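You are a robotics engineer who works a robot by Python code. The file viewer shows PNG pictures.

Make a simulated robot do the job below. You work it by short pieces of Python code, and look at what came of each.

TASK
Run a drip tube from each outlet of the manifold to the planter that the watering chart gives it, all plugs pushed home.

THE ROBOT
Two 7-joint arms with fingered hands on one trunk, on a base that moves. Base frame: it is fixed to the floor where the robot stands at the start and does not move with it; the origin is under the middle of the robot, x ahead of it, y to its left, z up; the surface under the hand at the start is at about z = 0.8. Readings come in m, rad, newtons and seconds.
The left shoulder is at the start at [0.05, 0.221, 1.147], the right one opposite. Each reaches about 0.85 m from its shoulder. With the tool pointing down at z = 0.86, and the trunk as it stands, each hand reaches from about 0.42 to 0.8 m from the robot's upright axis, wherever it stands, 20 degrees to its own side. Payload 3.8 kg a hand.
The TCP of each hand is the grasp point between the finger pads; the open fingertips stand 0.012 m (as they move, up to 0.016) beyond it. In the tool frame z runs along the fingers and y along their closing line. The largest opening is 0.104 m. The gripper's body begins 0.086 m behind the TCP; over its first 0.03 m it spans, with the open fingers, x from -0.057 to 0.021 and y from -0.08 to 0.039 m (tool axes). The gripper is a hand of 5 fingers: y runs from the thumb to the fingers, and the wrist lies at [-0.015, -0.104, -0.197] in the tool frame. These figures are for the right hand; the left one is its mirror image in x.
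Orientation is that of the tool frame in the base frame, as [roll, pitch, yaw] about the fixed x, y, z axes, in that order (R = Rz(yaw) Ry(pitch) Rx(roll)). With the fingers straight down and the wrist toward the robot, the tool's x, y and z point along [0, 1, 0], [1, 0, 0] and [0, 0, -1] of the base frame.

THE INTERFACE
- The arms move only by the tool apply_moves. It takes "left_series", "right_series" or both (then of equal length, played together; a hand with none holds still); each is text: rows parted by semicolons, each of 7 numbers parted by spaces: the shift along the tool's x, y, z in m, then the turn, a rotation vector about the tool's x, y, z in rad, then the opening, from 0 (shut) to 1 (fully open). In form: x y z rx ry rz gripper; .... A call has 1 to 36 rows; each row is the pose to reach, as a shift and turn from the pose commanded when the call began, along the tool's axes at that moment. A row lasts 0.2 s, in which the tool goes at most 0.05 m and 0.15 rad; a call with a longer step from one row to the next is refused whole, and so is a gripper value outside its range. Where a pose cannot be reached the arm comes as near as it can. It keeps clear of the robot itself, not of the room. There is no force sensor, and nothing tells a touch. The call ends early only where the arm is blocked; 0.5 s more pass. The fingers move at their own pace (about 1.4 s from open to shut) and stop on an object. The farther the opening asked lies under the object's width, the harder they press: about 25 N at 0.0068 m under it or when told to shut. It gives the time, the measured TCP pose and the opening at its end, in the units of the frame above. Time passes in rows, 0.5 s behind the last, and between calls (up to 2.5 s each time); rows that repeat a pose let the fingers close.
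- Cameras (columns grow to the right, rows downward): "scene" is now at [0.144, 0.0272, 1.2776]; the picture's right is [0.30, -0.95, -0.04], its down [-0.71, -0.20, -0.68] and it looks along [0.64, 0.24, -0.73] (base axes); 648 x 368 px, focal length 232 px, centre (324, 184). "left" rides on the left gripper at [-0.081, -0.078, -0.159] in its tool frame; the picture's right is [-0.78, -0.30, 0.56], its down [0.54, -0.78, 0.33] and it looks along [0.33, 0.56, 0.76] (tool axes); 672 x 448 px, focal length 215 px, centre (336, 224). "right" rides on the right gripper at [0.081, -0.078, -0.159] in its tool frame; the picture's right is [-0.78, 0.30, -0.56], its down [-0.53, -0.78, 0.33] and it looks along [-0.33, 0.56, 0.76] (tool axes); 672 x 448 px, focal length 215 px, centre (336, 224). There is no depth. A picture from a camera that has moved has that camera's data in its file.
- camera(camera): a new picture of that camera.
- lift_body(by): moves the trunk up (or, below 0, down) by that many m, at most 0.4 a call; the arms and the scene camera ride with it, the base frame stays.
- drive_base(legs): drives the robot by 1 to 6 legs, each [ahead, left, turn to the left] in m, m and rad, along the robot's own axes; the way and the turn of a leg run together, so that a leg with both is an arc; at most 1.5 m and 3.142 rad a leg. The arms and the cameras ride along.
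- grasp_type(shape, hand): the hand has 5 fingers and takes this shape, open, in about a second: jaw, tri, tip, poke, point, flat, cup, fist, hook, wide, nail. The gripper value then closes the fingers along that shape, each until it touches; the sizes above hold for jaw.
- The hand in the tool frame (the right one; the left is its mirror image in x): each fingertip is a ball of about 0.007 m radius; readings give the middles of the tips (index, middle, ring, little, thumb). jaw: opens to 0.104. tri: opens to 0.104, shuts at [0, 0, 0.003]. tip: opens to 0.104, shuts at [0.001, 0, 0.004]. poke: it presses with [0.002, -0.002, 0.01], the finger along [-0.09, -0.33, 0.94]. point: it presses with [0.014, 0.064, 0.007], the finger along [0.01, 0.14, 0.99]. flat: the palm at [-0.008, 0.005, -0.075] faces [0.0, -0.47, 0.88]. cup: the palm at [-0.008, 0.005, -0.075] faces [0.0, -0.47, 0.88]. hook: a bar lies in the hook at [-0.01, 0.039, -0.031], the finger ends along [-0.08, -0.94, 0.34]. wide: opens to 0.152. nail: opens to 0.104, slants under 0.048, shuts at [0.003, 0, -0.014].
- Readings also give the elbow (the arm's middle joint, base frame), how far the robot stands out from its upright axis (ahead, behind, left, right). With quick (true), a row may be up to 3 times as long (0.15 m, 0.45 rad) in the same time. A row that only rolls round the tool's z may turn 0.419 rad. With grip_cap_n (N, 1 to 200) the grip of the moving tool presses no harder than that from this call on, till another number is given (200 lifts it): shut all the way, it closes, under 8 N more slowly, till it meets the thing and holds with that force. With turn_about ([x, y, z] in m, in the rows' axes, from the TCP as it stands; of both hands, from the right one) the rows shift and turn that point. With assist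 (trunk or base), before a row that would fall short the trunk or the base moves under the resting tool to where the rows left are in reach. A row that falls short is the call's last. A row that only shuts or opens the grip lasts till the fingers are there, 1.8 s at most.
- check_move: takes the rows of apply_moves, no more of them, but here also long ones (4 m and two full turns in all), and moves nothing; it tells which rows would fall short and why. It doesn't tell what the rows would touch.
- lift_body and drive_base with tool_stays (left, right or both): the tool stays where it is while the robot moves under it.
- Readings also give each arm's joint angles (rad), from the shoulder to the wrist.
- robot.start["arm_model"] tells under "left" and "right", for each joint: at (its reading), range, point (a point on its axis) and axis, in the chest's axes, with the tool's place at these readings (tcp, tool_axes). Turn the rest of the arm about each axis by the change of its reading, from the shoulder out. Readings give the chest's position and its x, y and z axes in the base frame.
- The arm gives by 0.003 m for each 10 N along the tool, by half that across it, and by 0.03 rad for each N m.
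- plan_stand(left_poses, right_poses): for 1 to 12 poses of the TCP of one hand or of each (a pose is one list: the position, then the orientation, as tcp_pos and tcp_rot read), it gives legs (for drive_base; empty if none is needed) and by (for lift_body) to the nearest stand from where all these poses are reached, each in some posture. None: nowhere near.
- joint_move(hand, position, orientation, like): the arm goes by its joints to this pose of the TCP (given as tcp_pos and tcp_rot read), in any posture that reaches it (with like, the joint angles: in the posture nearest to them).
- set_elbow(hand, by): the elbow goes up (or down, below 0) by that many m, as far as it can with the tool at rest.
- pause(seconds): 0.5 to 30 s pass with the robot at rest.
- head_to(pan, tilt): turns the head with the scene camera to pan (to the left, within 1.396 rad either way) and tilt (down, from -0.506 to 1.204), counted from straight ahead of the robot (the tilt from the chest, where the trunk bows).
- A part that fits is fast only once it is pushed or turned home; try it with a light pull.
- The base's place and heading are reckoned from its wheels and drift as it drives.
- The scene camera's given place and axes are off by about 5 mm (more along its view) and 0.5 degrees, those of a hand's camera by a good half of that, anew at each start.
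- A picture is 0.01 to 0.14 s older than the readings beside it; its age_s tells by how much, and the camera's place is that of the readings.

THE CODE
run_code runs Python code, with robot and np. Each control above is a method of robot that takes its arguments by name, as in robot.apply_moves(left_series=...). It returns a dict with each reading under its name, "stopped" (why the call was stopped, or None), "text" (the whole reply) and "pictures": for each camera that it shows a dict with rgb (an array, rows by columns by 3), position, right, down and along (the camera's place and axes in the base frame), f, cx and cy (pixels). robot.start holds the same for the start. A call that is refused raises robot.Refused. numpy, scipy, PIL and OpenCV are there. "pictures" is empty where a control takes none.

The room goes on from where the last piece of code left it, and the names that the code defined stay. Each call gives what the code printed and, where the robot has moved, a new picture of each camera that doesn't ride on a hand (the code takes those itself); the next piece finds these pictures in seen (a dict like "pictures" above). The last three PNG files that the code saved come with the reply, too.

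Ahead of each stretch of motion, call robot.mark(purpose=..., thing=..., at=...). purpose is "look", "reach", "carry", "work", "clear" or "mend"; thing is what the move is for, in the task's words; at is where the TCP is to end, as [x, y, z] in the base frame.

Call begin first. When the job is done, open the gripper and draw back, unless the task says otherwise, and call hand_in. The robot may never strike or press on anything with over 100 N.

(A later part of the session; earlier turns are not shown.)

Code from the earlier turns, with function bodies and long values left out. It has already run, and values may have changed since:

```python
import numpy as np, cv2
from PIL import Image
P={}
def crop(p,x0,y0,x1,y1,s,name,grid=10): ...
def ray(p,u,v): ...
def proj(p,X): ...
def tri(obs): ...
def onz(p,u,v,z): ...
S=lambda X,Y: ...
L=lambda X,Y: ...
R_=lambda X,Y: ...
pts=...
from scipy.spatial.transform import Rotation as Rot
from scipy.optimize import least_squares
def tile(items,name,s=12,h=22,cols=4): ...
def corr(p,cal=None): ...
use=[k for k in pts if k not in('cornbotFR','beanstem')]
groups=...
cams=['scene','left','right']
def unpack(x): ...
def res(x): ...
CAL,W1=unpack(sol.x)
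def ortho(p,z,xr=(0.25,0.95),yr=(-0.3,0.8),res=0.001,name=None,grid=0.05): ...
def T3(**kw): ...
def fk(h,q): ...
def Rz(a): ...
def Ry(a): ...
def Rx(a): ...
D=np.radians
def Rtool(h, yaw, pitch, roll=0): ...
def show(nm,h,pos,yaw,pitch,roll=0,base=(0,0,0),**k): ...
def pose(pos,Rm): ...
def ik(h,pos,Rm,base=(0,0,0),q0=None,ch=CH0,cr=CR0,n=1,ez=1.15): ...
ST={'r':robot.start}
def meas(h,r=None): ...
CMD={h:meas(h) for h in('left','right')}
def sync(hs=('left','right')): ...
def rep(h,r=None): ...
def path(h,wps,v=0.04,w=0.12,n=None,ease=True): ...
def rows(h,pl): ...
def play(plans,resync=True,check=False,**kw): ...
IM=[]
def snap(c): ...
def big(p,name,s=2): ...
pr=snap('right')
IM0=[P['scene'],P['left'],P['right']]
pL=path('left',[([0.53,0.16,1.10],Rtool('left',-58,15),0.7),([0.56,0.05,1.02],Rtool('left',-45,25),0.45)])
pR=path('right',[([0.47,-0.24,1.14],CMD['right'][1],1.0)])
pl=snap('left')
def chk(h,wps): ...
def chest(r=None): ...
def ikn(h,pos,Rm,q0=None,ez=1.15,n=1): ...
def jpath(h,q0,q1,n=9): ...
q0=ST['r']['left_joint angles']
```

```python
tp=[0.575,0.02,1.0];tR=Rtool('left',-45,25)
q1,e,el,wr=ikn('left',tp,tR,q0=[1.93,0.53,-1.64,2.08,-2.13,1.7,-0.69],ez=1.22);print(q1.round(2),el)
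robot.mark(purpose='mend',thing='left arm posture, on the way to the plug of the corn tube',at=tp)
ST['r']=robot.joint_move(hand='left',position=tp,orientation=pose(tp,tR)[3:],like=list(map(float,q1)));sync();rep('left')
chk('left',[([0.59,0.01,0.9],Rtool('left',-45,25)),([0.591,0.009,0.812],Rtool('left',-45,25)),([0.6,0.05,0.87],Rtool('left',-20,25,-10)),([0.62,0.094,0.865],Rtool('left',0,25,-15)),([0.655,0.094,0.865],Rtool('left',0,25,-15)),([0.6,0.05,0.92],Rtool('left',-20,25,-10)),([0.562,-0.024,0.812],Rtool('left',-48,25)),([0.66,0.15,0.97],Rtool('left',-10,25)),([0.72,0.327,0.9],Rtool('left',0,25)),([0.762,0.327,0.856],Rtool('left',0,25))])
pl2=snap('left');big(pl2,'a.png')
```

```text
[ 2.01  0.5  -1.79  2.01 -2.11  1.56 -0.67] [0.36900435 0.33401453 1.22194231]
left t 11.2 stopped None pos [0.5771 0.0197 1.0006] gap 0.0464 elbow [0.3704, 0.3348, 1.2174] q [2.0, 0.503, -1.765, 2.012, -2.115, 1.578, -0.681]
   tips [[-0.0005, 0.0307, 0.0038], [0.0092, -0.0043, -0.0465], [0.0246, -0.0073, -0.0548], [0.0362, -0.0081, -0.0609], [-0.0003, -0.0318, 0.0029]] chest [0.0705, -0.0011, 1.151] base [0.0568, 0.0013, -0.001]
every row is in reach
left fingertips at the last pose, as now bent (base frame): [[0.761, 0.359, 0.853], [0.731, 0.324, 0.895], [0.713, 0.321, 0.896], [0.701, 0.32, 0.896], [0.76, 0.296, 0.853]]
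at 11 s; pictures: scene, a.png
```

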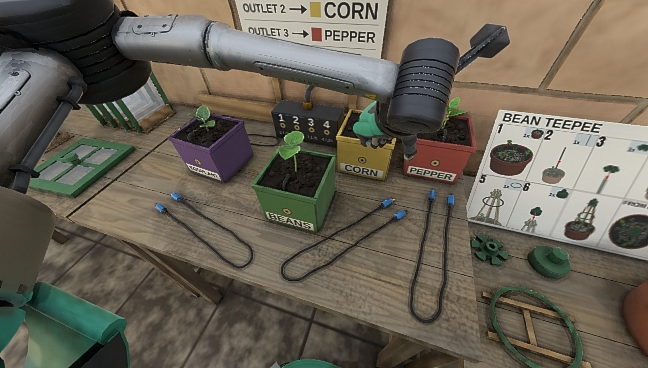

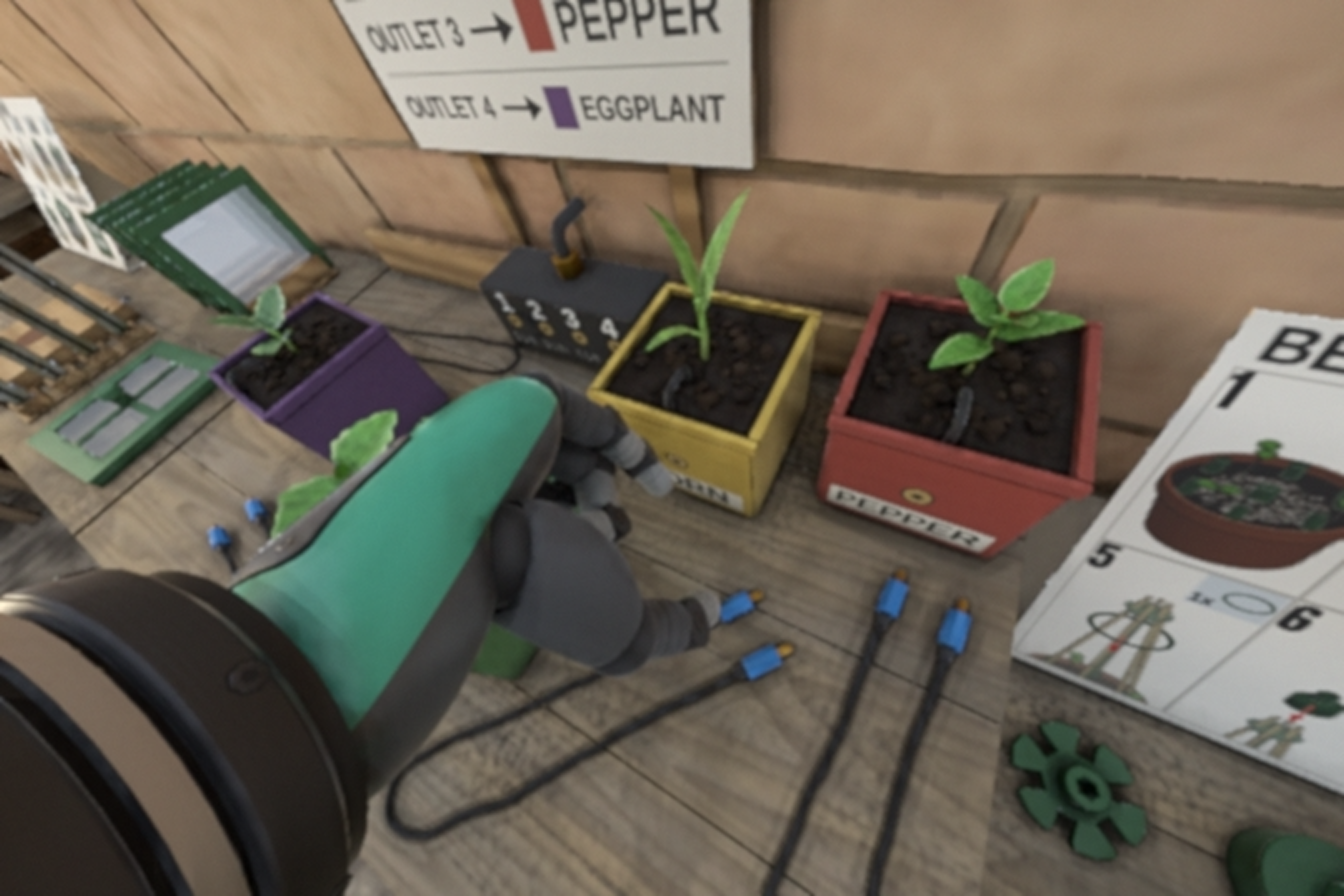

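```python
a=ortho(pl,0.8097,xr=(0.52,0.68),yr=(-0.17,0.06),res=0.0002,grid=0.01,name='a.png')
a=ortho(pl2,0.8097,xr=(0.52,0.68),yr=(-0.17,0.06),res=0.0002,grid=0.01,name='b.png')
a=ortho(pr,0.8097,xr=(0.52,0.68),yr=(-0.17,0.06),res=0.0002,grid=0.01,name='c.png')
```

```text
at 11 s; pictures: a.png, b.png, c.png
```

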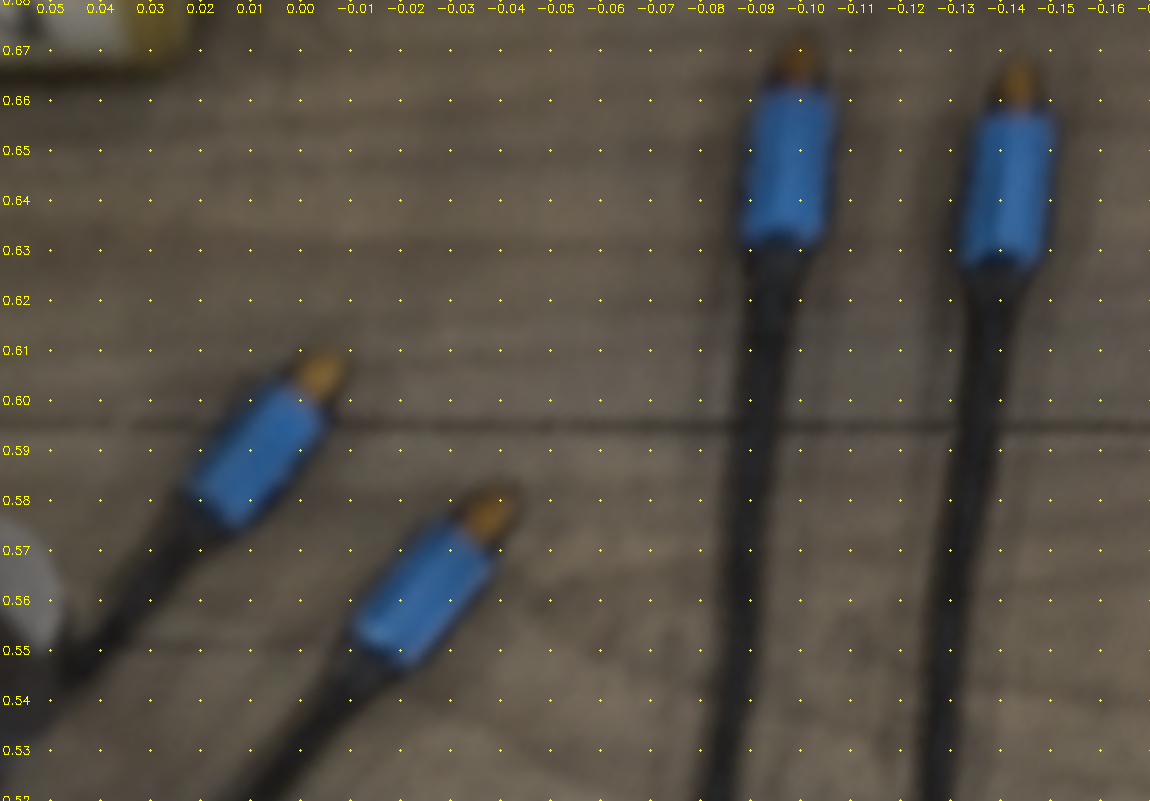

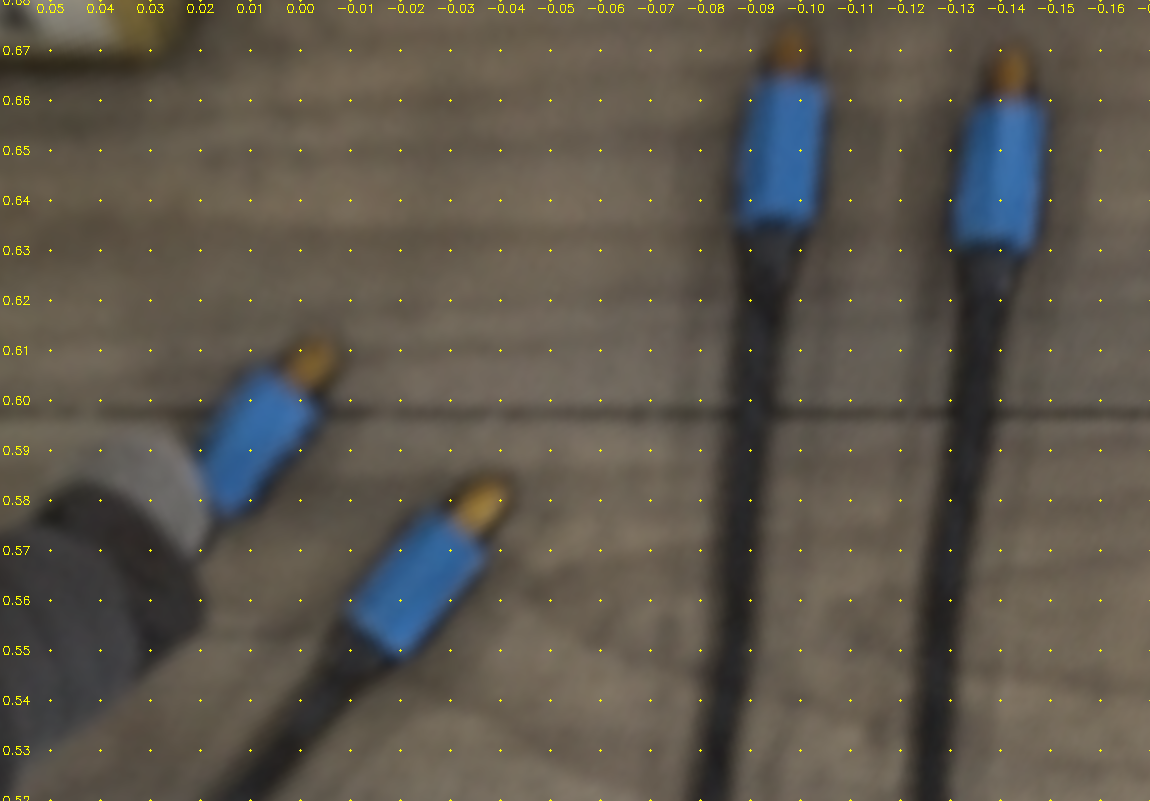

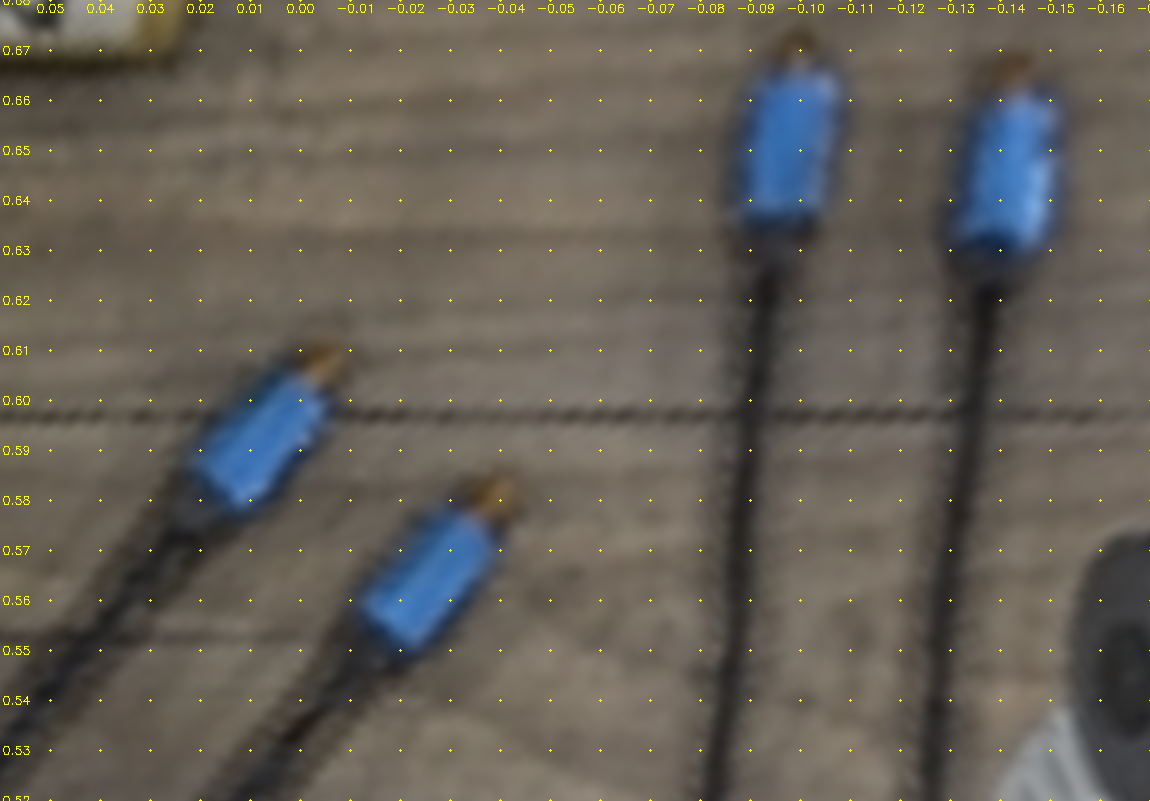

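```python
PIN=np.array([0,0,0.0035])
def tcp_for(pinch,Rm): return np.array(pinch)-Rm@PIN
def dirv(yaw): return np.array([np.cos(D(yaw)),np.sin(D(yaw)),0])
Rg=Rtool('left',-39,25);c=np.array([0.590,0.009,0.809])-0.002*dirv(-39)
robot.mark(purpose='reach',thing='first plug of the drip tube for the corn planter',at=list(tcp_for(c,Rg)))
play({'left':path('left',[(tcp_for(c+[0,0,0.03],Rg),Rg,0.29)])})
pl=snap('left');big(pl,'a.png');crop(pl,290,200,450,360,6,'b.png')
def tips_px(p,h):
    q=corr(p);t,Rm=meas(h,p['st']);return [proj(q,t+Rm@np.array(x)).round(1) for x in (p['st'][h+'_fingertips'][0],p['st'][h+'_fingertips'][4])]
print(tips_px(pl,'left'))
```

```text
left 6 rows; err mm [-2.6  2.7 -0.8] deg [0.15 0.05 0.22]
left t 12.9 stopped None pos [0.5847 0.0139 0.8414] gap 0.0317 elbow [0.3954, 0.2917, 1.1409] q [1.731, 0.346, -1.963, 1.836, -2.375, 1.504, -0.431]
   tips [[-0.0004, 0.0214, 0.0039], [0.0092, -0.0043, -0.0465], [0.0246, -0.0073, -0.0548], [0.0362, -0.008, -0.0619], [-0.0001, -0.0227, 0.0032]] chest [0.0705, -0.0012, 1.151] base [0.0568, 0.0013, -0.001]
[array([334.9, 246.5]), array([349.6, 290.6])]
at 13 s; pictures: scene, a.png, b.png
```

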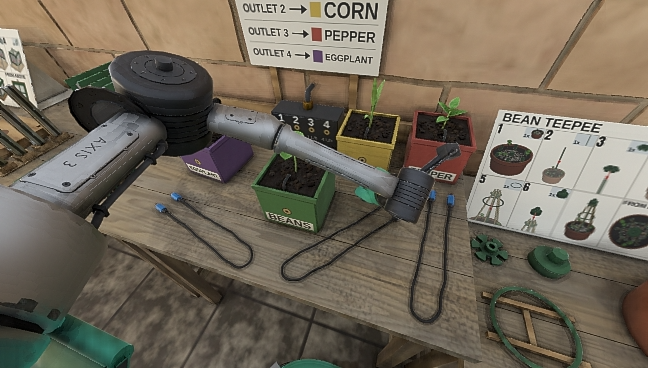

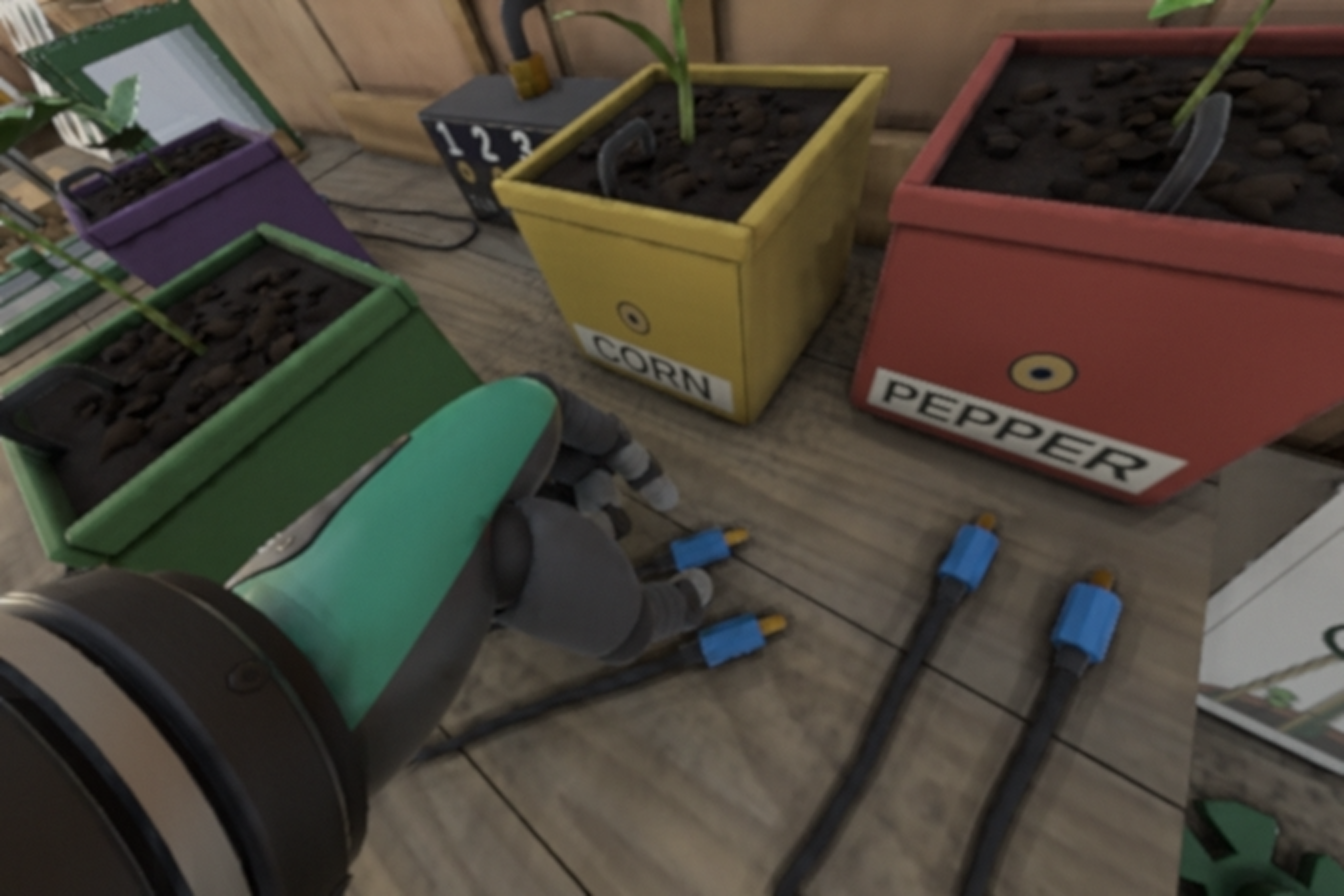

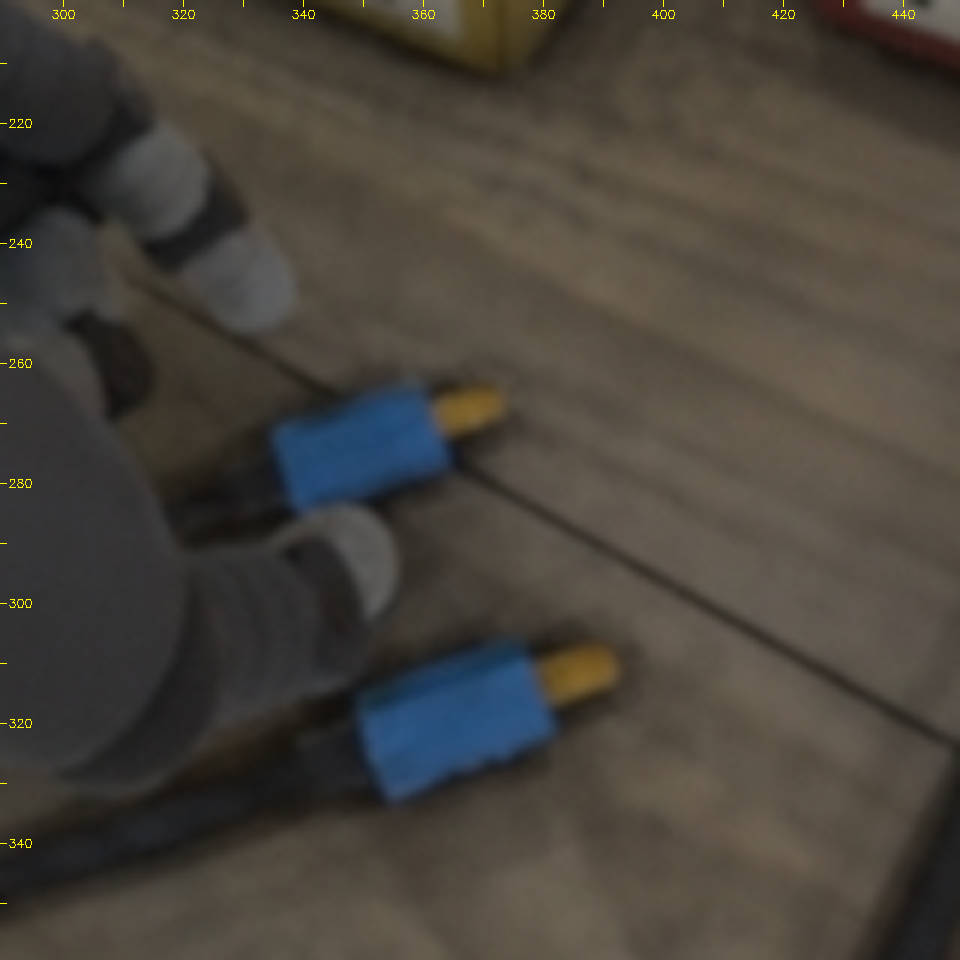

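```python
def camR(p):
    Rm=np.stack([p['right'],p['down'],p['along']],1); U,_,Vt=np.linalg.svd(Rm);return U@Vt
for i,p in enumerate(IM0+IM):
    if p['cam']=='scene': continue
    t,Rm=meas(p['cam'],p['st']);print(i-3,p['cam'],(Rm.T@(p['position']-t)).round(4),Rot.from_matrix(Rm.T@camR(p)).as_rotvec().round(4),p['age_s'],p['st']['t'])
r=robot.camera(camera='left');print(r.keys());print(r['text']);print(r['pictures']['left']['position'],IM[-1]['position'])
```

```text
-2 left [-0.082  -0.0791 -0.159 ] [-0.6723 -0.6705 -2.5038] 0.041 0.0
-1 right [ 0.08   -0.0771 -0.159 ] [-0.6743  0.6677  2.507 ] 0.033 0.0
0 left [-0.0818 -0.0788 -0.1584] [-0.6712 -0.6714 -2.5052] 0.051 2.4
1 right [ 0.0803 -0.0765 -0.159 ] [-0.6763  0.6692  2.5056] 0.043 2.4
3 left [-0.0804 -0.0795 -0.1597] [-0.6712 -0.6699 -2.5072] 0.042 5.5
4 left [-0.0796 -0.0801 -0.1588] [-0.6745 -0.676  -2.5056] 0.036 11.2
5 left [-0.0816 -0.0799 -0.1598] [-0.6745 -0.6724 -2.5064] 0.052 12.9
dict_keys(['stopped', 'text', 'taken', 'pictures'])
taken
[ 0.5398 -0.0528  1.0206] [ 0.5398 -0.0528  1.0206]
at 13 s; pictures: none, as the robot has not moved
```

```python
SOCK={k:W1[k].copy() for k in['o1','o2','o3','o4','corn','pepper','beans','egg']}
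SYAW={k:0.0 for k in SOCK};SYAW['egg']=-6.0
def rectify(q,c,yaw,half=0.022,res=0.00025):
    n=int(half/res);a=np.arange(-n,n+1)*res
    ey=np.array([np.sin(D(yaw)),-np.cos(D(yaw)),0]);ez=np.array([0,0,-1.])
    X=c+a[None,:,None]*ey+a[:,None,None]*ez-q['position']
    zz=X@q['along'];u=q['cx']+q['f']*(X@q['right'])/zz-0.5;v=q['cy']+q['f']*(X@q['down'])/zz-0.5
    return cv2.remap(q['rgb'],u.astype('f4'),v.astype('f4'),cv2.INTER_CUBIC),ey,ez,n,res
def findsock(q,k,c=None,search=0.008):
    c=SOCK[k] if c is None else c
    u=proj(q,c)
    if not(8<u[0]<q['rgb'].shape[1]-8 and 8<u[1]<q['rgb'].shape[0]-8) or (c-q['position'])@q['along']<0.03: return None
    o,d=ray(q,*u);cs=d@dirv(SYAW[k])
    if cs<0.12: return None
    im,ey,ez,n,res=rectify(q,c,SYAW[k],half=0.014+search)
    f=im.astype('f4');g=f[...,1]*0.6+f[...,0]*0.4
    if k=='corn': g=f[...,1]*0.5+f[...,0]*0.3+f[...,2]*0.6
    m=int(0.0125/res);yy,xx=np.mgrid[-m:m+1,-m:m+1];rr=np.hypot(xx,yy)*res
    bg={'corn':0.85,'beans':0.5,'pepper':0.35,'egg':0.3}.get(k,0.15)
    T=np.where(rr<0.003,0.05,np.where(rr<0.009,1,np.where(rr<0.0102,0.15,bg))).astype('f4')
    px=np.linalg.norm(c-q['position'])/q['f']/res*0.6
    T=cv2.GaussianBlur(T,(0,0),px,borderType=cv2.BORDER_REPLICATE)
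    s=cv2.matchTemplate(g,T,cv2.TM_CCOEFF_NORMED,mask=(rr<0.0125).astype('f4'));s=np.nan_to_num(s)
    i,j=np.unravel_index(s.argmax(),s.shape)
    X=c+(j+m-n)*res*ey+(i+m-n)*res*ez
    im=im.copy();cv2.circle(im,(j+m,i+m),int(0.0096/res),(0,255,255),1);cv2.circle(im,(j+m,i+m),1,(0,255,255),-1)
    return proj(q,X),float(s.max()),im,X
ALL=IM0+IM
def sockobs(ps,name=None,thr=0.7):
    rowsim=[]
    for p in ps:
        q=cq(p);p['obs']=p.get('obs',{});row=[]
        for k in SOCK:
            o=findsock(q,k)
            if o is None: row.append(np.zeros((110,110,3),'u1'));continue
            im=cv2.resize(o[2],(110,110),interpolation=cv2.INTER_AREA);cv2.putText(im,'%s %.2f'%(k,o[1]),(2,12),0,0.4,(255,255,255) if o[1]>thr else (255,0,0),1);row.append(im)
            if o[1]>thr: p['obs'][k]=o[0]
            else: p['obs'].pop(k,None)
        rowsim.append(np.hstack(row))
    if name: Image.fromarray(np.vstack(rowsim)).save(name)
cq=lambda p:corr(p)
sockobs(ALL,'a.png')
Image.fromarray(cv2.resize(rectify(corr(pl),SOCK['pepper'],0)[0],None,fx=3,fy=3)).save('b.png')
```

```text
at 13 s; pictures: a.png, b.png
```

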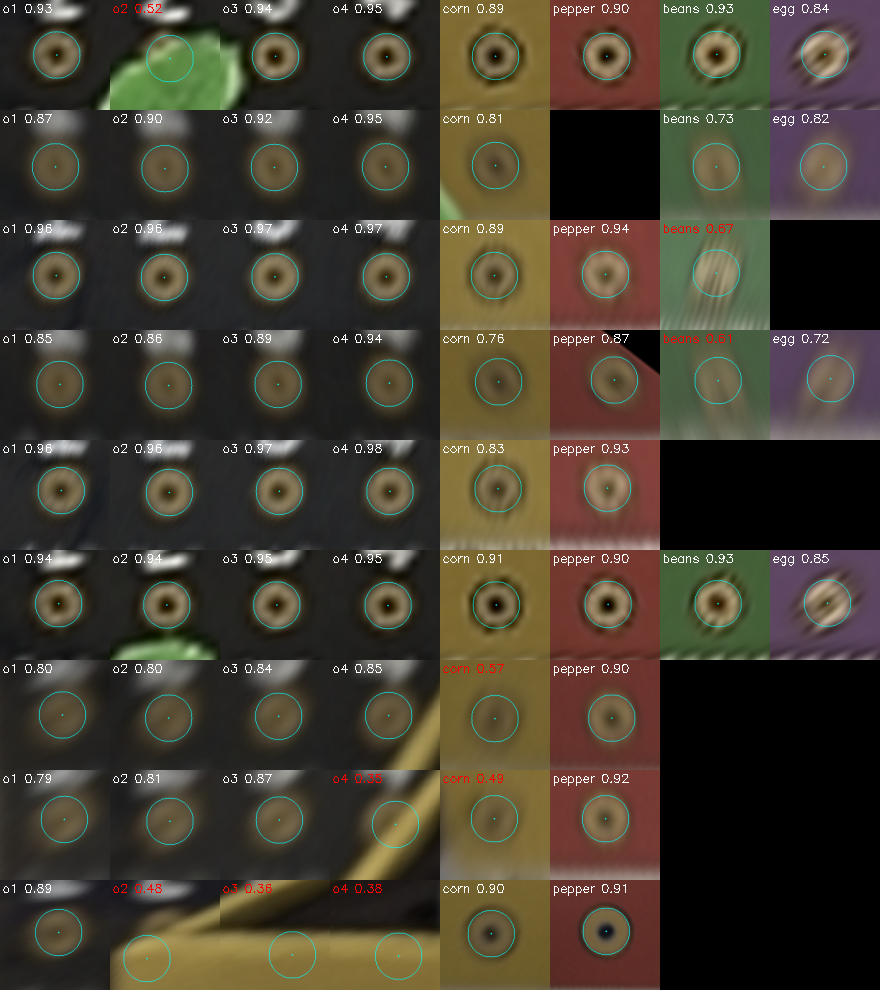

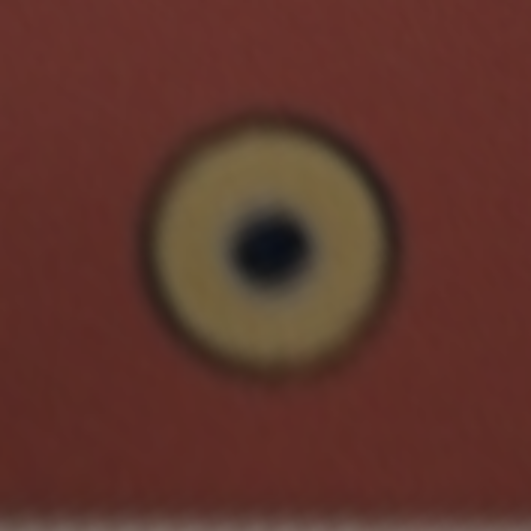

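```python
from scipy.sparse import lil_matrix
def bluemask(rgb):
    f=rgb.astype('f4');return (f[...,2]-f[...,0])/(f.sum(-1)+30)
def bluec(p,uv,rad):
    b=bluemask(p['rgb']);H,Wd=b.shape;yy,xx=np.mgrid[:H,:Wd]
    m=((b>0.09)&(np.hypot(xx+.5-uv[0],yy+.5-uv[1])<rad*2)).astype('u1');n,lab,st,cen=cv2.connectedComponentsWithStats(m)
    if n<2:return None
    d=np.linalg.norm(cen[1:]+.5-uv,axis=1)+1000*(st[1:,4]<6);i=1+d.argmin()
    if d.min()>rad:return None
    w=np.clip((b-0.03)/0.15,0,1)*cv2.dilate((lab==i).astype('u1'),np.ones((3,3)));return np.array([(w*(xx+.5)).sum(),(w*(yy+.5)).sum()])/w.sum()
LM={k:W1[k].copy() for k in ['B1','B2','C1','C2','A1','A2']}
for i,p in enumerate(ALL):
    p['stand']=0 if i<3 else 1
    q=corr(p)
    for k in LM:
        uv=proj(q,LM[k])
        if not(12<uv[0]<p['rgb'].shape[1]-12 and 12<uv[1]<p['rgb'].shape[0]-12):continue
        if p is pl2 and k=='B1' or (i>=6 and k[0]=='A'):continue
        o=bluec(p,uv,8)
        if o is not None:p['obs'][k]=o
for k in use:
    if k not in SOCK and k not in LM and 'bot' not in k:
        LM[k]=W1[k].copy()
        for p,u,v in pts[k]:p['obs'][k]=np.array([u,v])
TIPOBS={'left':[([-0.0004,0.0214,0.0039],(331.5,247.5)),([-0.0001,-0.0227,0.0032],(347,292))],'right':[]}
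MOUNT={}
def mount(h):
    a=[];b=[]
    for p in ALL:
        if p['cam']==h:
            t,Rm=meas(h,p['st']);a.append(Rm.T@(p['position']-t));b.append(Rm.T@camR(p))
    Rm=Rot.from_matrix(b).mean().as_matrix()
    f=[p['f'] for p in ALL if p['cam']==h][0]
    return dict(position=np.mean(a,0),right=Rm[:,0],down=Rm[:,1],along=Rm[:,2],f=f,cx=336.,cy=224.,cam=h)
for h in('left','right'):MOUNT[h]=mount(h)
STAND={0:np.zeros(3),1:np.zeros(3)}   # odometry -> world (dx,dy,dyaw)
def cq(p,cal=None,stand=None,dn=None):
    c=(cal or CAL)[p['cam']];dn=p.get('dn',np.zeros(6)) if dn is None else dn;s=(stand or STAND)[p['stand']]
    if '_R' not in p:p['_R']=camR(p)
    B=Rz(s[2]);Rm=p['_R']
    R2=B@Rm@Rot.from_rotvec(c[3:]+dn[3:]).as_matrix()
    return dict(rgb=p['rgb'],f=p['f'],cx=p['cx'],cy=p['cy'],cam=p['cam'],position=B@(p['position']+Rm@(c[:3]+dn[:3]))+[s[0],s[1],0],right=R2[:,0],down=R2[:,1],along=R2[:,2])
def BA(ps,verbose=True,sp=0.0006,sr=0.002):
    global CAL
    Lm={**SOCK,**LM};names=[k for k in Lm if any(k in p['obs'] for p in ps)];sts=sorted(s for s in STAND if s>0)
    o1=18;o2=o1+3*len(sts);o3=o2+3*len(names)
    def un(x):
        return ({c:x[6*i:6*i+6] for i,c in enumerate(cams)},{0:np.zeros(3),**{s:x[o1+3*i:o1+3*i+3] for i,s in enumerate(sts)}},{k:x[o2+3*i:o2+3*i+3] for i,k in enumerate(names)},x[o3:].reshape(-1,6))
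    def sig(k):return 0.25 if k in SOCK else 0.5 if len(k)==2 else 1.0
    def f(x):
        cal,st,X,dn=un(x);r=[]
        for p,d in zip(ps,dn):
            q=cq(p,cal,st,d);ks=[k for k in p['obs'] if k in X]
            if ks:
                A=np.array([X[k] for k in ks])-q['position'];z=A@q['along']
                uv=np.stack([q['cx']+q['f']*(A@q['right'])/z,q['cy']+q['f']*(A@q['down'])/z],1)
                r.append(((uv-np.array([p['obs'][k] for k in ks]))/np.array([sig(k) for k in ks])[:,None]).ravel())
            r.append(d/np.array([sp]*3+[sr]*3))
        for g in groups:
            z=np.array([X[k][2] for k in g if k in X]);r.append((z-z.mean())/0.0004)
        o=np.array([X[k] for k in['o1','o2','o3','o4']]);r.append(np.diff(o,2,axis=0).ravel()/0.0002)
        for h in TIPOBS:
            q=corr(MOUNT[h],cal)
            for t,uv in TIPOBS[h]:r.append((proj(q,t)-uv)/1.0)
        r.append(cal['scene']/np.array([.004,.004,.006,.006,.006,.006]))
        for c in('left','right'):r.append(cal[c]/np.array([.0025,.0025,.0035,.004,.004,.004]))
        for s in sts:r.append(st[s]/0.02)
        for k in names:r.append((X[k]-Lm[k])/0.05)
        return np.concatenate(r)
    x0=np.concatenate([CAL[c] for c in cams]+[STAND[s] for s in sts]+[Lm[k] for k in names]+[p.get('dn',np.zeros(6)) for p in ps])
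    so=least_squares(f,x0,loss='soft_l1',x_scale=0.001,max_nfev=15)
    cal,st,X,dn=un(so.x);CAL=cal;STAND.update(st)
    for k in X:(SOCK if k in SOCK else LM)[k]=X[k].copy()
    for p,d in zip(ps,dn):p['dn']=d.copy()
    if verbose:
        print('cost',round(so.cost,1),'n',len(so.fun));print({c:(CAL[c]*1000).round(1).tolist() for c in CAL},{s:(STAND[s]*1000).round(1).tolist() for s in STAND})
        print({k:SOCK[k].round(4).tolist() for k in SOCK});print({k:LM[k].round(4).tolist() for k in LM if len(k)==2})
        for p in ps[-10:]:
            q=cq(p);e=[np.linalg.norm(proj(q,X[k])-p['obs'][k]) for k in p['obs'] if k in SOCK]
            print(p['cam'],(p['dn']*1000).round(1),np.round(e,2))
        for h in TIPOBS:print(h,[(proj(corr(MOUNT[h]),t)-uv).round(1) for t,uv in TIPOBS[h]])
import time;t0=time.time();BA(ALL);print(time.time()-t0)
```

```text
cost 35.4 n 476
{'scene': [-2.4, -0.0, 4.0, 1.4, -3.3, -10.2], 'left': [0.8, -1.7, 4.5, 3.0, 0.1, -1.8], 'right': [0.0, 4.0, -2.8, -0.0, -1.1, 1.0]} {0: [0.0, 0.0, 0.0], 1: [-0.4, 0.8, 0.5]}
{'o1': [0.7774, 0.3772, 0.8555], 'o2': [0.7774, 0.3271, 0.8555], 'o3': [0.7775, 0.2771, 0.8555], 'o4': [0.7775, 0.2271, 0.8555], 'corn': [0.6696, 0.0943, 0.8639], 'pepper': [0.7088, -0.0862, 0.8641], 'beans': [0.4605, 0.2173, 0.8637], 'egg': [0.5433, 0.5218, 0.8638]}
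{'B1': [0.5901, 0.0102, 0.8094], 'B2': [0.5621, -0.0234, 0.8094], 'C1': [0.6477, -0.0957, 0.8091], 'C2': [0.643, -0.1392, 0.8093], 'A1': [0.4535, 0.5488, 0.8094], 'A2': [0.4113, 0.5611, 0.8094]}
scene [-0.2  0.  -0.   0.1  0.  -0.5] [0.07 0.04 0.01 0.08 0.21 0.13 0.06]
left [-0.5  0.  -0.4  0.8  0.1 -0.1] [0.03 0.08 0.05 0.04 0.06 0.11 0.01]
right [ 0.1  0.  -0.1  0.6  0.4 -0. ] [0.02 0.03 0.12 0.11 0.04 0.15]
left [-0.2 -0.1 -0.1 -0.2 -1.1  0.9] [0.12 0.08 0.1  0.04 0.09 0.24 0.09]
right [-0.2  0.1  0.1 -0.8 -0.3  0.4] [0.1  0.02 0.05 0.02 0.15 0.12]
scene [ 0.1 -0.1  0.1 -0.2  0.6 -0.1] [0.05 0.1  0.05 0.03 0.05 0.11 0.1  0.1 ]
left [-0.1 -0.4  0.6  0.9 -1.2 -1.2] [0.08 0.11 0.03 0.24 0.09]
left [ 0.   0.9 -0.2 -0.8 -0.4  0.3] [0.11 0.04 0.05 0.2 ]
left [ 0.2  0.3  0.2 -0.8  0.4  0.1] [0.09 0.08 0.12]
left [array([ 1.7, -0.8]), array([ 0.9, -0.8])]
right []
2.7851595878601074
at 13 s; pictures: none, as the robot has not moved
```

```python
def Tq(q):return np.array(q['position']),np.stack([q['right'],q['down'],q['along']],1)
def toolpose(p):
    c,C=Tq(cq(p));m,M=Tq(corr(MOUNT[p['cam']]));Rm=C@M.T;return c-Rm@m,Rm
cq_=cq
def corr_any(p): return cq(p) if 'stand' in p else corr(p)
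def ortho(p,z,xr,yr,res=0.001,name=None,grid=0.05,marks=()):
    q=cq(p)
    xs=np.arange(xr[1],xr[0],-res);ys=np.arange(yr[1],yr[0],-res)
    Xg,Yg=np.meshgrid(xs,ys,indexing='ij')
    Dd=np.stack([Xg,Yg,np.full_like(Xg,z)],-1)-q['position']
    zz=Dd@q['along'];zz=np.where(zz>0.01,zz,1e-6)
    u=q['cx']+q['f']*(Dd@q['right'])/zz-0.5;v=q['cy']+q['f']*(Dd@q['down'])/zz-0.5
    im=cv2.remap(p['rgb'],u.astype('f4'),v.astype('f4'),cv2.INTER_CUBIC).copy()
    if grid:
        for x in np.arange(np.ceil(xr[0]/grid)*grid,xr[1],grid):
            r=int(round((xr[1]-x)/res));cv2.putText(im,f'{x:.2f}',(2,r+4),0,0.4,(255,255,0),1)
            for y in np.arange(np.ceil(yr[0]/grid)*grid,yr[1],grid):
                c=int(round((yr[1]-y)/res));cv2.circle(im,(c,r),1,(255,255,0),-1)
        for y in np.arange(np.ceil(yr[0]/grid)*grid,yr[1],grid):
            c=int(round((yr[1]-y)/res));cv2.putText(im,f'{y:.2f}',(c-14,12),0,0.4,(255,255,0),1)
    if name: Image.fromarray(im).save(name)
    return im
# plug model: rings of points along the axis
LB,RB,LN,RN=0.030,0.0085,0.012,0.0033
def ring(c,a,r,n=24):
    e1=np.cross(a,[0.01,0,1.]);e1/=np.linalg.norm(e1);e2=np.cross(a,e1);t=np.linspace(0,2*np.pi,n,endpoint=False)
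    return c+r*(np.cos(t)[:,None]*e1+np.sin(t)[:,None]*e2)
def projN(q,X):
    A=np.atleast_2d(X)-q['position'];z=A@q['along']
    return np.stack([q['cx']+q['f']*(A@q['right'])/z,q['cy']+q['f']*(A@q['down'])/z],1)
def overlay(q,c,a,name=None,half=45,s=9,extra=(),gain=1.5):
    u=proj(q,c+a*0.008);x0=int(u[0]-half);y0=int(u[1]-half)
    im=cv2.copyMakeBorder(q['rgb'],200,200,200,200,cv2.BORDER_CONSTANT)[y0+200:y0+200+2*half,x0+200:x0+200+2*half]
    im=np.clip(cv2.resize(im,None,fx=s,fy=s,interpolation=cv2.INTER_CUBIC)*gain,0,255).astype('u1');raw=im.copy()
    f=lambda X:((projN(q,X)-[x0,y0])*s*16).astype('i4')
    body=np.vstack([ring(c-a*LB/2,a,RB),ring(c+a*LB/2,a,RB)]);nip=np.vstack([ring(c+a*LB/2,a,RN),ring(c+a*(LB/2+LN-0.002),a,RN),ring(c+a*(LB/2+LN),a,RN*0.6)])
    cv2.polylines(im,[cv2.convexHull(f(body))],True,(255,255,255),1,cv2.LINE_AA,4);cv2.polylines(im,[cv2.convexHull(f(nip))],True,(255,0,0),1,cv2.LINE_AA,4)
    for X,col in extra: cv2.polylines(im,[f(X)],True,col,1,cv2.LINE_AA,4)
    out=np.hstack([raw,im])
    if name:Image.fromarray(out).save(name)
    return out
def brassmask(rgb):
    f=rgb.astype('f4');return (f[...,0]-f[...,2])/(f.sum(-1)+30)
def tableplug(p,c0,z=0.8094):
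    q=cq(p);uv=proj(q,c0);sc=q['f']/np.linalg.norm(c0-q['position'])
    u=bluec(p,uv,0.014*sc);c=onz(q,*u,z)
    b=brassmask(p['rgb']);H,Wd=b.shape;yy,xx=np.mgrid[:H,:Wd]
    w=np.clip((b-0.2)/0.08,0,1)*(np.hypot(xx+.5-u[0],yy+.5-u[1])<0.03*sc)
    un=np.array([(w*(xx+.5)).sum(),(w*(yy+.5)).sum()])/w.sum();n=onz(q,*un,z)
    return c,np.degrees(np.arctan2(*(n-c)[[1,0]])),np.linalg.norm(n-c)
t,Rm=toolpose(pl);print(t.round(4),meas('left')[0],np.degrees(Rot.from_matrix(Rm@Rg.T).as_rotvec()).round(2))
cB1,yB1,l=tableplug(pl,LM['B1']);cB2,yB2,l2=tableplug(pl,LM['B2']);print(cB1,yB1,l,cB2,yB2,l2)
Image.fromarray(np.vstack([overlay(cq(pl),cB1,dirv(yB1),half=32),overlay(cq(pl),cB2,dirv(yB2),half=32)])).save('a.png')
```

```text
[0.5838 0.0144 0.8418] [0.5847 0.0139 0.8414] [0.13 0.11 0.32]
[0.58976928 0.01024325 0.8094    ] -37.462031708261236 0.02022220973285018 [ 0.56200749 -0.02320358  0.8094    ] -38.43194813359937 0.020471457258024416
at 13 s; pictures: a.png
```

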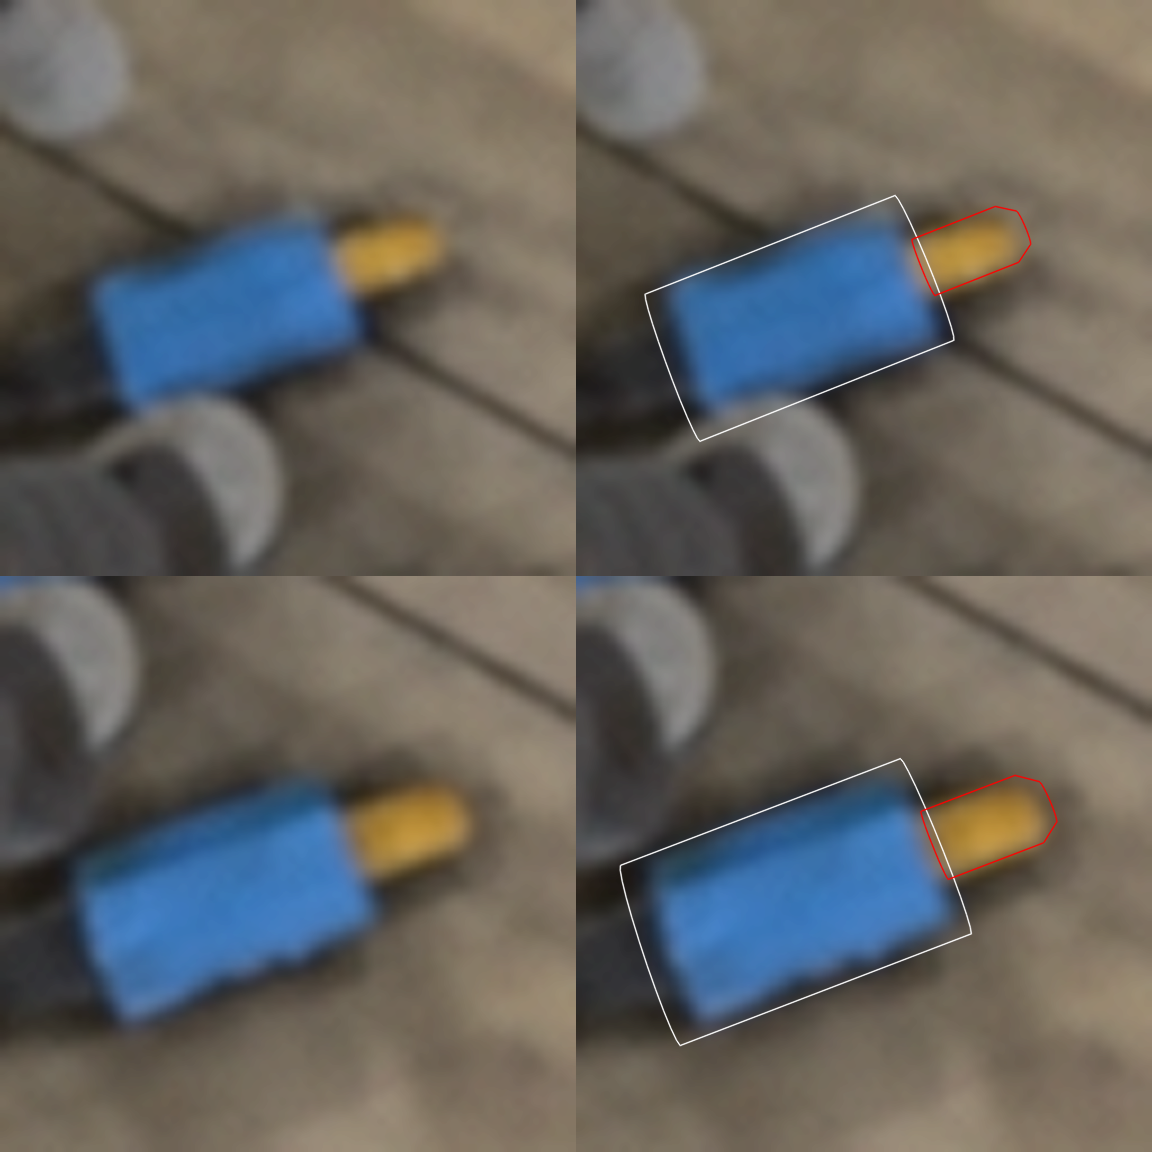

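```python
LB,RB,LN,RN=0.027,0.0078,0.012,0.003
CMD['left']=toolpose(pl)
Rg=Rtool('left',yB1,25);pin=cB1-0.002*dirv(yB1)+[0,0,0.0004]
pL=path('left',[(tcp_for(pin+[0,0,0.018],Rg),Rg),(tcp_for(pin,Rg),Rg)],v=0.011)
pL+=[(pL[-1][0],Rg,0.0)]
play({'left':pL},resync=False)
cur_stand=1
def shot(c,fit=True):
    p=snap(c);p['stand']=cur_stand;p['obs']={};return p
pg=shot('left');t,Rm=toolpose(pg);print(t.round(4),CMD['left'][0].round(4))
overlay(cq(pg),cB1,dirv(yB1),half=40,s=8,name='a.png');
```

```text
left 6 rows; err mm [ 0.8 -2.8  0.2] deg [ 0.02  0.08 -0.34]
left t 15.8 stopped None pos [0.5878 0.0096 0.8132] gap 0.0092 elbow [0.3978, 0.2819, 1.1238] q [1.676, 0.305, -1.991, 1.766, -2.414, 1.482, -0.398]
   tips [[-0.001, 0.0099, 0.0036], [0.0088, -0.0045, -0.0523], [0.0249, -0.0079, -0.0604], [0.0357, -0.0067, -0.0658], [0.0008, -0.0113, 0.0023]] chest [0.0704, -0.0012, 1.151] base [0.0568, 0.0013, -0.001]
[0.5872 0.0106 0.8134] [0.587  0.0124 0.813 ]
at 16 s; pictures: scene, a.png
```

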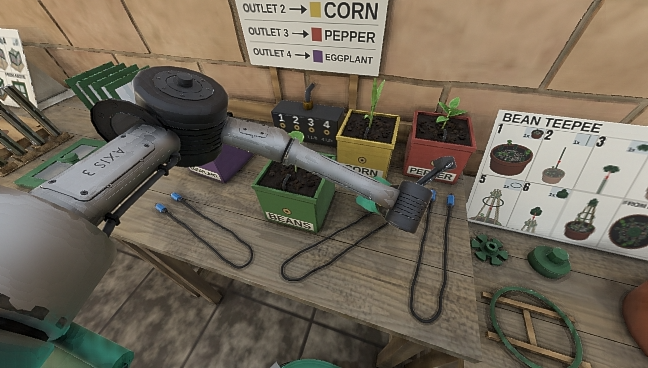

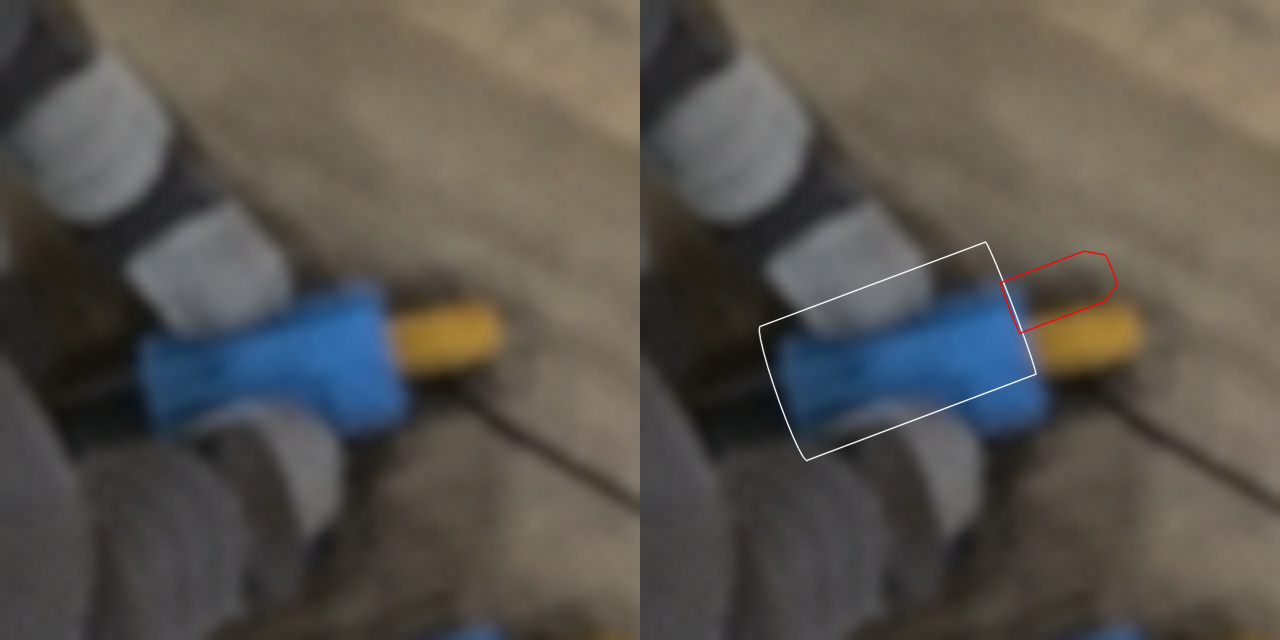

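```python
def axisv(yaw,pit): return np.array([np.cos(D(yaw))*np.cos(D(pit)),np.sin(D(yaw))*np.cos(D(pit)),np.sin(D(pit))])
def sdf_poly(poly,G):
    # signed distance (inside>0) to a convex polygon, approx
    hull=cv2.convexHull(poly.astype('f4'),returnPoints=False)[:,0];Pp=poly[hull];E=np.roll(Pp,-1,0)-Pp;Ln=np.linalg.norm(E,axis=1);ok=Ln>1e-6
    N=np.stack([-E[:,1],E[:,0]],1)[ok]/Ln[ok,None];Pp=Pp[ok];cen=Pp.mean(0);N*=np.sign(((cen-Pp)*N).sum(1))[:,None]
    return (G@N.T-(Pp*N).sum(1)).min(1)
from scipy.special import erf
def plugres(q,h,tips,c_init,a_init,half=34,nipple=True):
    u=proj(q,c_init+a_init*0.006);x0=int(u[0]-half);y0=int(u[1]-half)
    im=q['rgb'][y0:y0+2*half,x0:x0+2*half].astype('f4');yy,xx=np.mgrid[y0:y0+2*half,x0:x0+2*half];G=np.stack([xx+.5,yy+.5],-1).reshape(-1,2)
    bl=(im[...,2]-im[...,0]).ravel();br=(0.5*(im[...,0]+im[...,1])-im[...,2]).ravel()
    w=np.ones(len(G))
    for tp,rad in tips:
        uu=proj(q,tp);sc=q['f']/((tp-q['position'])@q['along']);w*=np.hypot(*(G-uu).T)>rad*sc
    sg=0.9 if h=='left' else 0.6
    def model(c,a):
        b=0.5+0.5*erf(sdf_poly(projN(q,np.vstack([ring(c-a*LB/2,a,RB,16),ring(c+a*LB/2,a,RB,16)])),G)/sg/1.414)
        n=0.5+0.5*erf(sdf_poly(projN(q,np.vstack([ring(c+a*LB/2,a,RN,12),ring(c+a*(LB/2+LN-0.002),a,RN,12),ring(c+a*(LB/2+LN),a,RN*0.55,12)])),G)/sg/1.414)
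        return b,n
    b0,n0=model(c_init,a_init)
    hi=np.percentile(bl[(b0>0.5)&(w>0)],60);B=np.clip((bl+5)/(0.85*hi+5),0,1)
    near=np.hypot(*(G-proj(q,c_init+a_init*(LB/2+LN/2))).T)<14
    hn=np.percentile(br[near],95);lo=np.percentile(br[near&(bl<0)],30);Nn=np.clip((br-lo-0.15*(hn-lo))/(0.7*(hn-lo)),0,1)
    def f(c,a):
        b,n=model(c,a);r=[(b-B)*w]
        if nipple:r.append((n*(1-b)-Nn)*near)
        return np.concatenate(r)
    return f
def tipmask(p):
    h=p['cam'];t,Rm=toolpose(p);tp=np.array(p['st'][h+'_fingertips']);s=1 if h=='right' else -1
    th=tp[4];L_=[(tp[0],0.0085),(th,0.0095)]+[(th+k*np.array([-0.001*s,-0.005,-0.008]),0.0115) for k in(1,2,3)]
    return [(t+Rm@x,r) for x,r in L_]
def fit_on_table(p,c0,yaw0,z=0.8094,mask=True):
    q=cq(p)
    for it in range(2):
        f=plugres(q,p['cam'],tipmask(p) if mask else [],c0,dirv(yaw0))
        so=least_squares(lambda x:f(np.array([x[0],x[1],z]),dirv(x[2])),[c0[0],c0[1],yaw0],x_scale=[.001,.001,2],diff_step=None)
        c0=np.array([so.x[0],so.x[1],z]);yaw0=so.x[2]
    return c0,yaw0,so.cost
c,y,cost=fit_on_table(pg,cB1+[-0.001,-0.003,0],-45);print(c,y,cost)
print('before',fit_on_table(pl,cB1,yB1),fit_on_table(pl,cB2,yB2))
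t,Rm=toolpose(pg);tp=np.array(pg['st']['left_fingertips']);mid=(tp[0]+tp[4])/2;ln=(tp[0]-tp[4]);ln/=np.linalg.norm(ln)
ct=Rm.T@(c-t);at=Rm.T@dirv(y);print('in tool',ct,at,'mid',mid,'offset along line',(ct-mid)@ln,'angle to line',np.degrees(np.arcsin(at@ln)),'pinch z',(t+Rm@mid)[2])
overlay(cq(pg),c,dirv(y),half=40,s=8,name='a.png',extra=[(ring(X,cq(pg)['along'],r),(0,255,0)) for X,r in tipmask(pg)]);
```

```text
[0.58770193 0.00630598 0.8094    ] -43.38464930951834 9.000663221918595
before (array([0.58983653, 0.01002907, 0.8094    ]), np.float64(-38.08137598827277), np.float64(5.507588827497455)) (array([ 0.5624574 , -0.02336631,  0.8094    ]), np.float64(-39.51535806593821), np.float64(11.057831937257678))
in tool [-0.00102639 -0.00311617  0.00489215] [-0.90315349 -0.09921447  0.41769638] mid [-1.00e-04 -7.00e-04  2.95e-03] offset along line -0.002206354274220384 angle to line 0.17561555927756006 pinch z 0.8107739473576979
at 16 s; pictures: a.png
```

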